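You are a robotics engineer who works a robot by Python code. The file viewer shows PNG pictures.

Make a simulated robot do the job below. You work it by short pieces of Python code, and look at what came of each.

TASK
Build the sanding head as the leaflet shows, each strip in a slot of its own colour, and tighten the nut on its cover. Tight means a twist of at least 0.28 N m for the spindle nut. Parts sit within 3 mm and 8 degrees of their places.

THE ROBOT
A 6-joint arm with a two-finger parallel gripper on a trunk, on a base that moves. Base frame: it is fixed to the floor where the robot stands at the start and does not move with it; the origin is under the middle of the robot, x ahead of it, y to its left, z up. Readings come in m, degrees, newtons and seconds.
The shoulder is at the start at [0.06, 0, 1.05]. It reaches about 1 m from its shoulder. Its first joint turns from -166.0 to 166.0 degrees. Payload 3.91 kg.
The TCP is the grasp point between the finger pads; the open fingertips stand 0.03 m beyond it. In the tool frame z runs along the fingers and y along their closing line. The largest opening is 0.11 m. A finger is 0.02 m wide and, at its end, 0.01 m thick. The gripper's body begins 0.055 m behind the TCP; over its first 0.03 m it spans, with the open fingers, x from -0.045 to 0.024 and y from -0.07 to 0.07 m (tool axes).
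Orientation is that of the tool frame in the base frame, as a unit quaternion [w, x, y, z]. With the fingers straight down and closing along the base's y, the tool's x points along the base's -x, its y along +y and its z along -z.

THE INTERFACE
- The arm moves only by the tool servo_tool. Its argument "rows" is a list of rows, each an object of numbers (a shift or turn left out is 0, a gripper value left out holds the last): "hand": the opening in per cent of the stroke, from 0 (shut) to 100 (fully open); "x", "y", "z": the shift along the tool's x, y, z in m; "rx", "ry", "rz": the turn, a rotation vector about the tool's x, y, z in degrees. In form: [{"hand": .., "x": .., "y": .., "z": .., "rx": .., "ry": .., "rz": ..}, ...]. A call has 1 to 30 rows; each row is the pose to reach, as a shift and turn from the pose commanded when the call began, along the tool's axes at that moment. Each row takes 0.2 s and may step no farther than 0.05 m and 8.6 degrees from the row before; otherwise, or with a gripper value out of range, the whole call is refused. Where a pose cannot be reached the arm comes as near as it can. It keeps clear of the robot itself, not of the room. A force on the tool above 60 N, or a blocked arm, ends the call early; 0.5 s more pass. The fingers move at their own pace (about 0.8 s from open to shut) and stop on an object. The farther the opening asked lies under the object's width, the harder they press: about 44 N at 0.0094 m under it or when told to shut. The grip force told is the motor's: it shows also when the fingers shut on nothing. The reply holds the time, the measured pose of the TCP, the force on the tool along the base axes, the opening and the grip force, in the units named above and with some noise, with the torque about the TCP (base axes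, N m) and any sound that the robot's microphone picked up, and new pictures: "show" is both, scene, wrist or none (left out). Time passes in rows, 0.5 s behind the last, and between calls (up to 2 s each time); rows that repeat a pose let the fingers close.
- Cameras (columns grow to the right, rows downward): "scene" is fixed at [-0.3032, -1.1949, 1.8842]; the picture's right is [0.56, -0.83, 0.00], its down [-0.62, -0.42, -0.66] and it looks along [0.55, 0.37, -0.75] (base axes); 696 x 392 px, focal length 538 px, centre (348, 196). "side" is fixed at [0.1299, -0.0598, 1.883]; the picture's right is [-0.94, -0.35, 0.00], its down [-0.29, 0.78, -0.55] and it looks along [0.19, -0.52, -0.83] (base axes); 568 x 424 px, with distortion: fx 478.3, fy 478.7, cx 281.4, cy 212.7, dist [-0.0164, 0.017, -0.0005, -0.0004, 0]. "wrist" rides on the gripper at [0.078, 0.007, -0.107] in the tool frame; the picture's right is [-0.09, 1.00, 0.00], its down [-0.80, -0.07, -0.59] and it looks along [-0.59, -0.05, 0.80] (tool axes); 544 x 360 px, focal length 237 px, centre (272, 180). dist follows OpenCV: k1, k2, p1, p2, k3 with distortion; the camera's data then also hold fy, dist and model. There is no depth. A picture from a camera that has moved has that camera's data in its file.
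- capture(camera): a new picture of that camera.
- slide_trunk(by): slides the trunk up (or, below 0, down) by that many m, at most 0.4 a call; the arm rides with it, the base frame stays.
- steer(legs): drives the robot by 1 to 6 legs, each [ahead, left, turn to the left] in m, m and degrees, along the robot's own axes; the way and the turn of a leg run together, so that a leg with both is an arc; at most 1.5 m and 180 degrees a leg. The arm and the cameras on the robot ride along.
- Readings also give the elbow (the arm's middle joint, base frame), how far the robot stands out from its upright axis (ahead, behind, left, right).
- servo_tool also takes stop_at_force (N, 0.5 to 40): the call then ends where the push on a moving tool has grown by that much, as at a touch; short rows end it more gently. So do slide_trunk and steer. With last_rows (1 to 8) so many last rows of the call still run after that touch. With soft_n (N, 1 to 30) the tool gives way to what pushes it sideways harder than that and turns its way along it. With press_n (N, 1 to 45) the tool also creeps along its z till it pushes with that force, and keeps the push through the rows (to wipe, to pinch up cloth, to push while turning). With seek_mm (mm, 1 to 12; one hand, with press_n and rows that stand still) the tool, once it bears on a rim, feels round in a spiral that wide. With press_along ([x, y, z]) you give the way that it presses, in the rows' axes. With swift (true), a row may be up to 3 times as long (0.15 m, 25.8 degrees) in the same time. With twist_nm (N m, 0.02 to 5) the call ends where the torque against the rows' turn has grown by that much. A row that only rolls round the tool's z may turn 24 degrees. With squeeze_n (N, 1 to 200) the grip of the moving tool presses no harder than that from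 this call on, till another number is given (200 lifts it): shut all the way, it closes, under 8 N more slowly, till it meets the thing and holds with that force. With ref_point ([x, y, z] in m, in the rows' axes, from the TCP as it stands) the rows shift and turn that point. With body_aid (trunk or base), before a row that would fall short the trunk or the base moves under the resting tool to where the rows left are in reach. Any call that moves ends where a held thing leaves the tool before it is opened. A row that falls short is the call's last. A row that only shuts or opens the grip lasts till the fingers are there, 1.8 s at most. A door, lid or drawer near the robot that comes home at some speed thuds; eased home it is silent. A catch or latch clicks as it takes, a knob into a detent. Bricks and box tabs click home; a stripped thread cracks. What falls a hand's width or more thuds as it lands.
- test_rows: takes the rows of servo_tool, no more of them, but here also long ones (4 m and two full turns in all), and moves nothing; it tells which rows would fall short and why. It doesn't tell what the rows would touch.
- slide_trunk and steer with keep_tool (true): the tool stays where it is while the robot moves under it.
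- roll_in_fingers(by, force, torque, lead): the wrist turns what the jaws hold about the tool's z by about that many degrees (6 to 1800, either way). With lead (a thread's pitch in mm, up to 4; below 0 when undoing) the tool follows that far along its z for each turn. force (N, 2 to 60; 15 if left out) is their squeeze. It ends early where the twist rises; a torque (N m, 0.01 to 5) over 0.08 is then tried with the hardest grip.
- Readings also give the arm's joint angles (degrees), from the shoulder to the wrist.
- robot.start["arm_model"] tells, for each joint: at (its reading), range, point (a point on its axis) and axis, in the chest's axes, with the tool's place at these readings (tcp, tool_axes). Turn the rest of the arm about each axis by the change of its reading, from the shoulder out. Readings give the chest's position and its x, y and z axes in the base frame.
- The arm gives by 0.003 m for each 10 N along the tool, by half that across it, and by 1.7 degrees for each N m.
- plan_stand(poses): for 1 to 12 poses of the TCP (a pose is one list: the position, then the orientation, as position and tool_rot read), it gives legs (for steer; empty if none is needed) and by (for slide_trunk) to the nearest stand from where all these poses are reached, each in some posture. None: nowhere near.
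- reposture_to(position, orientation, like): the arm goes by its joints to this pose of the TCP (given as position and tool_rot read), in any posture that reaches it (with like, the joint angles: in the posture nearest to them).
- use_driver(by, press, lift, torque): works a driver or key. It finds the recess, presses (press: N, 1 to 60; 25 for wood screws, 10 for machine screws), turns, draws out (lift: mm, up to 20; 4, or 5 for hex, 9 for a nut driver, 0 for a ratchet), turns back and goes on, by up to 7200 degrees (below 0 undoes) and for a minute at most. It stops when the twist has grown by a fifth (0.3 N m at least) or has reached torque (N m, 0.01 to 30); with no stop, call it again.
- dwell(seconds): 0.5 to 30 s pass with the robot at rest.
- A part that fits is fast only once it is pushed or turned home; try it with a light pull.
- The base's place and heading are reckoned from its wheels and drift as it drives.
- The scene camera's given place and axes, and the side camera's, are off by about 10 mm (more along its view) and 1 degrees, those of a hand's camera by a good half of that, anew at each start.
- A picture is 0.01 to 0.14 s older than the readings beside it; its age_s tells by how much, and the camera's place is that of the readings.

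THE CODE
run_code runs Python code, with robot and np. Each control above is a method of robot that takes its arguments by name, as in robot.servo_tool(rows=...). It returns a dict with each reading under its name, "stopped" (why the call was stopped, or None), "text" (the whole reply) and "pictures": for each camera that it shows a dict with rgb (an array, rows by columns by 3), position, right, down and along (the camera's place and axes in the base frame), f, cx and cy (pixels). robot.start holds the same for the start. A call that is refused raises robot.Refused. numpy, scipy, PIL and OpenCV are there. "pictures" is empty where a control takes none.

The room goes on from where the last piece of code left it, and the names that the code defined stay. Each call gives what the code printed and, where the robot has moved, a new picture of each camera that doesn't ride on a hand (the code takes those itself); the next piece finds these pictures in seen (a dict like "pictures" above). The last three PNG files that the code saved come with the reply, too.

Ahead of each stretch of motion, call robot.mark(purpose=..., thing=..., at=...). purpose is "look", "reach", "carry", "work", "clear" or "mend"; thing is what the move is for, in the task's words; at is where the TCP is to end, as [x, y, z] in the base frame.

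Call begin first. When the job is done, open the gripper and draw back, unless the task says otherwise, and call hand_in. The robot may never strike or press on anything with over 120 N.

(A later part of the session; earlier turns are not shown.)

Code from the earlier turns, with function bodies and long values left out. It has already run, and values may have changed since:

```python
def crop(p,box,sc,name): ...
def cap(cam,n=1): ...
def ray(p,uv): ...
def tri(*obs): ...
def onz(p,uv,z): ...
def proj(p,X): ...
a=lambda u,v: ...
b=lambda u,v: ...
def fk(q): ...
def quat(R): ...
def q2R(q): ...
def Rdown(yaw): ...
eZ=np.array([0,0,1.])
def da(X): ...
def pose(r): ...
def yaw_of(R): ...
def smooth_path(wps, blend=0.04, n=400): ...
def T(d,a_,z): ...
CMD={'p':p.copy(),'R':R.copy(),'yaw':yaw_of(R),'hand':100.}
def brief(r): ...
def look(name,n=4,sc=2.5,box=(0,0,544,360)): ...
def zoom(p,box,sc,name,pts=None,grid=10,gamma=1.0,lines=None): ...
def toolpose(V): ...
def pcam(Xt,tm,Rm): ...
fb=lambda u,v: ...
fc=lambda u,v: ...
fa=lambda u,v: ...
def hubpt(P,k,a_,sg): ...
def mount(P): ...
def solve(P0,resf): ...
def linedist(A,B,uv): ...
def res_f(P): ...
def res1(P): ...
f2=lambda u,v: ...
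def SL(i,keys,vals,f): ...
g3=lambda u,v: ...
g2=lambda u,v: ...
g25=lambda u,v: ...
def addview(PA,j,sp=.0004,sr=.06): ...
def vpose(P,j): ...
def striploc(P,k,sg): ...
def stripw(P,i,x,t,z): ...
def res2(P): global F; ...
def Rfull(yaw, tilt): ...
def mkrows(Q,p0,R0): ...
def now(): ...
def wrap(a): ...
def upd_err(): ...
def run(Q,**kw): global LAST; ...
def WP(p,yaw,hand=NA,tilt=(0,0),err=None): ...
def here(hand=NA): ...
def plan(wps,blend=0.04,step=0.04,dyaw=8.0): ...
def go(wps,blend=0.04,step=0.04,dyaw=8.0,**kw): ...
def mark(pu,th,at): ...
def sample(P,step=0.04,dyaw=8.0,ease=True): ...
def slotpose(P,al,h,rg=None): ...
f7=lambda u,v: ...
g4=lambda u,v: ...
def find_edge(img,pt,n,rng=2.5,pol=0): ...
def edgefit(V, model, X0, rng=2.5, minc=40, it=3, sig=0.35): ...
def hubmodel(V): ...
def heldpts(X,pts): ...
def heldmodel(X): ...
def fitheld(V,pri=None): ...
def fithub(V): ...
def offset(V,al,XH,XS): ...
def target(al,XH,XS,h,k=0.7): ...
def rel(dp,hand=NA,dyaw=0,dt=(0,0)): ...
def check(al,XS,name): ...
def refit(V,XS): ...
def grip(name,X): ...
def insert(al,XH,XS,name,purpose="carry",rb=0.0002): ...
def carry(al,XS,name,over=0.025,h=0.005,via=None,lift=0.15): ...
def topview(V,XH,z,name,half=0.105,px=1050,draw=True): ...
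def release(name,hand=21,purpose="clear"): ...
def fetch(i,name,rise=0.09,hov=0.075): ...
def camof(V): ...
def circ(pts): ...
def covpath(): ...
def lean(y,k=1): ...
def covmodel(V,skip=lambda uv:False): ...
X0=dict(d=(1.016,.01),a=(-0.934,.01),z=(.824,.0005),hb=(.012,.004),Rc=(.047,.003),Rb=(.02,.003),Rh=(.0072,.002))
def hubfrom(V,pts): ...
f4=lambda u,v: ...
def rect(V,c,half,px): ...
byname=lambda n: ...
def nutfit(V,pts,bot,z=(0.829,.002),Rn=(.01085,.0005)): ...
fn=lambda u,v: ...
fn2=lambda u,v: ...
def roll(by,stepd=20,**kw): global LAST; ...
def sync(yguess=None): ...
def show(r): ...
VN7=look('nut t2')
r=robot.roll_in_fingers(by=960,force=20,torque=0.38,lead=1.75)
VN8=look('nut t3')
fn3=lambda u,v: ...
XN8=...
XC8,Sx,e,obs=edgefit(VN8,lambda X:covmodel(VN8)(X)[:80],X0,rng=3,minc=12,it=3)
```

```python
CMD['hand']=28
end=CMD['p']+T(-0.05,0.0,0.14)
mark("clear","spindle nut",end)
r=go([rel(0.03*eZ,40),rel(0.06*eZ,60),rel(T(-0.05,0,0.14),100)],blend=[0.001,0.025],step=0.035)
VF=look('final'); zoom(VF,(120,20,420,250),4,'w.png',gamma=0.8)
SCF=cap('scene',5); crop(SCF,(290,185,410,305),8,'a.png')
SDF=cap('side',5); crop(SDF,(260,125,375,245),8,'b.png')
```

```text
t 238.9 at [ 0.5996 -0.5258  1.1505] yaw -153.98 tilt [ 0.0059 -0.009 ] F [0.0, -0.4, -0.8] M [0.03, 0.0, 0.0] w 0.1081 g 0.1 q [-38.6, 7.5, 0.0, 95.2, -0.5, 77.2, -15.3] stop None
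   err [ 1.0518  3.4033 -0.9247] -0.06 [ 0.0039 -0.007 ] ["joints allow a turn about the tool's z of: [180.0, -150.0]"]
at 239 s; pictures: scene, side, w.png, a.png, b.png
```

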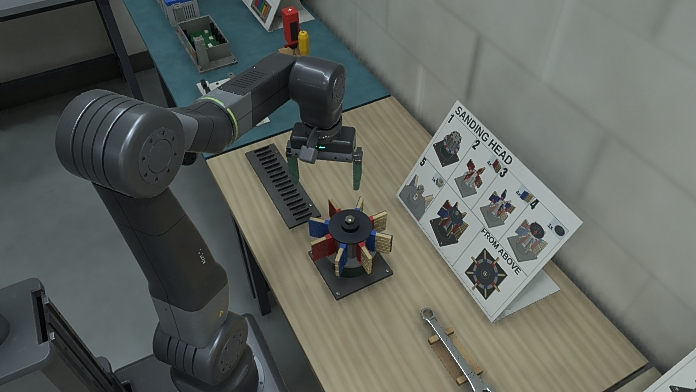

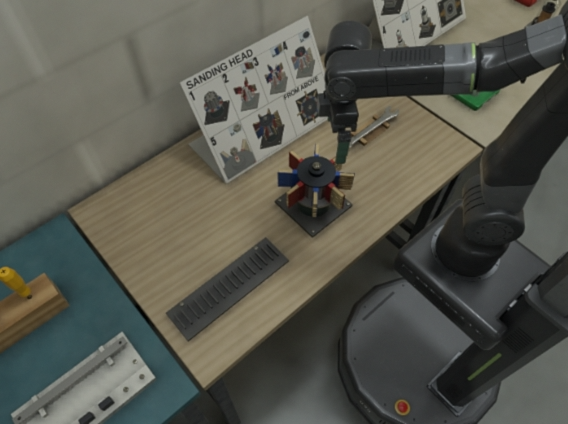

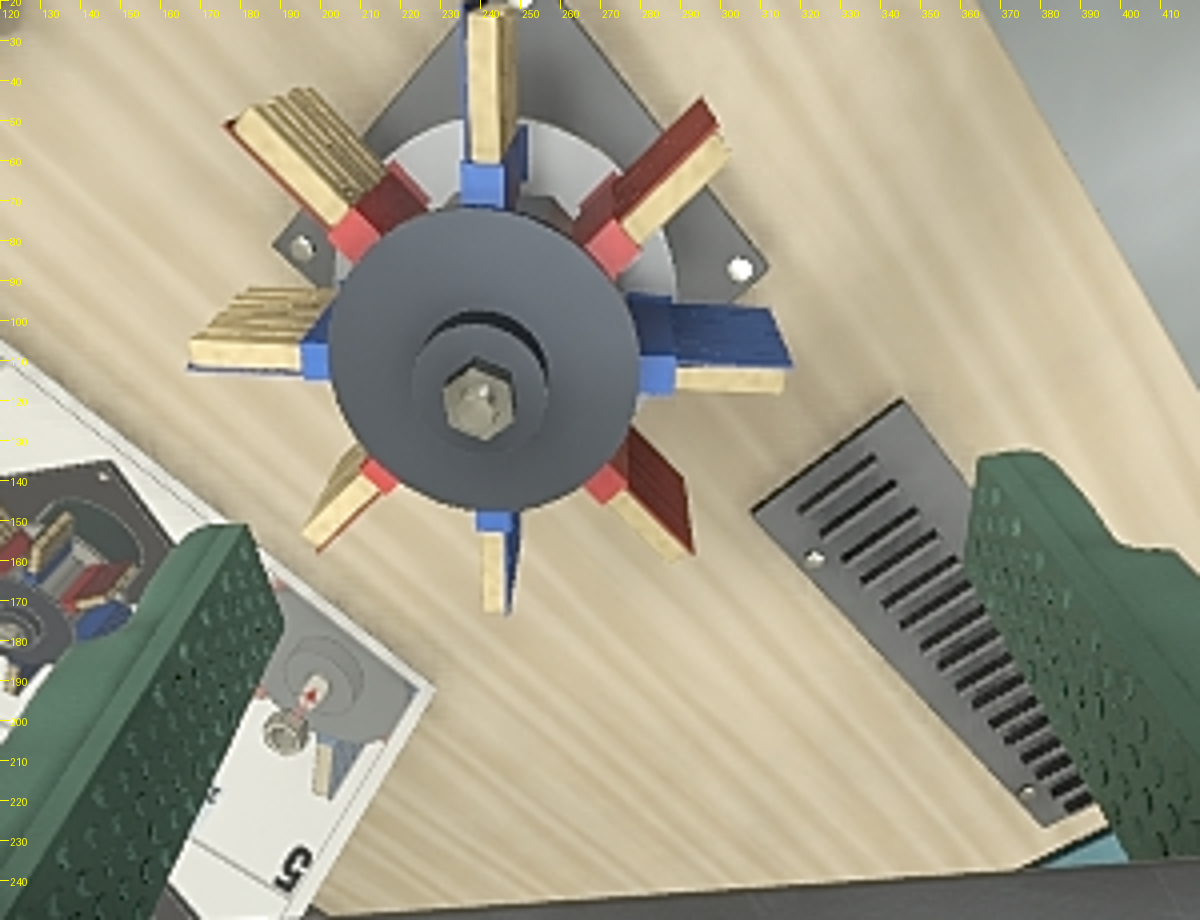

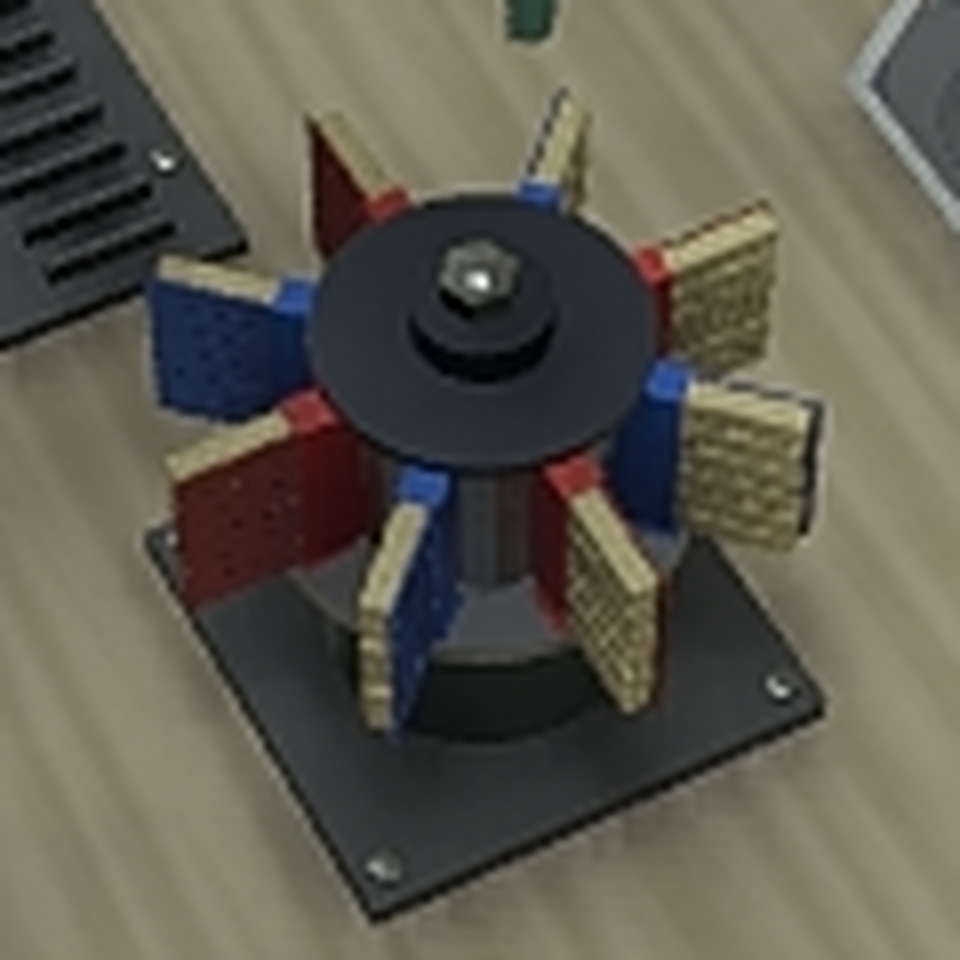

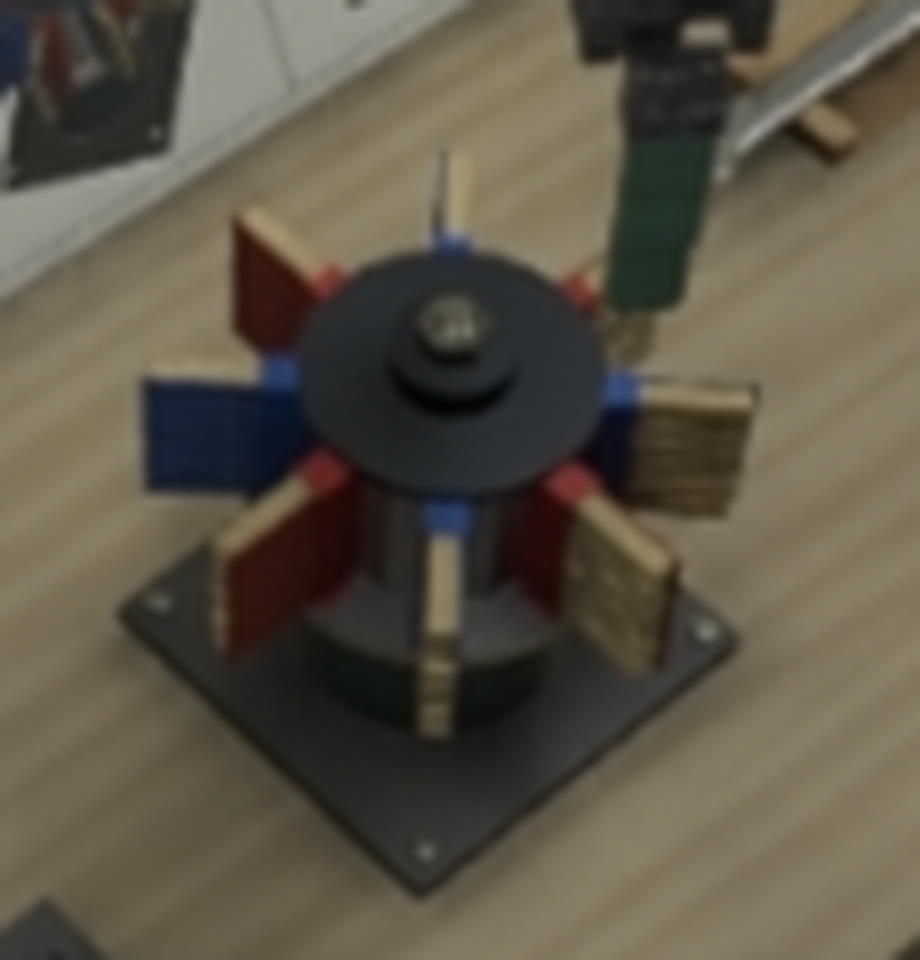

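Request:
hand_in()

```text
Handed in.
```

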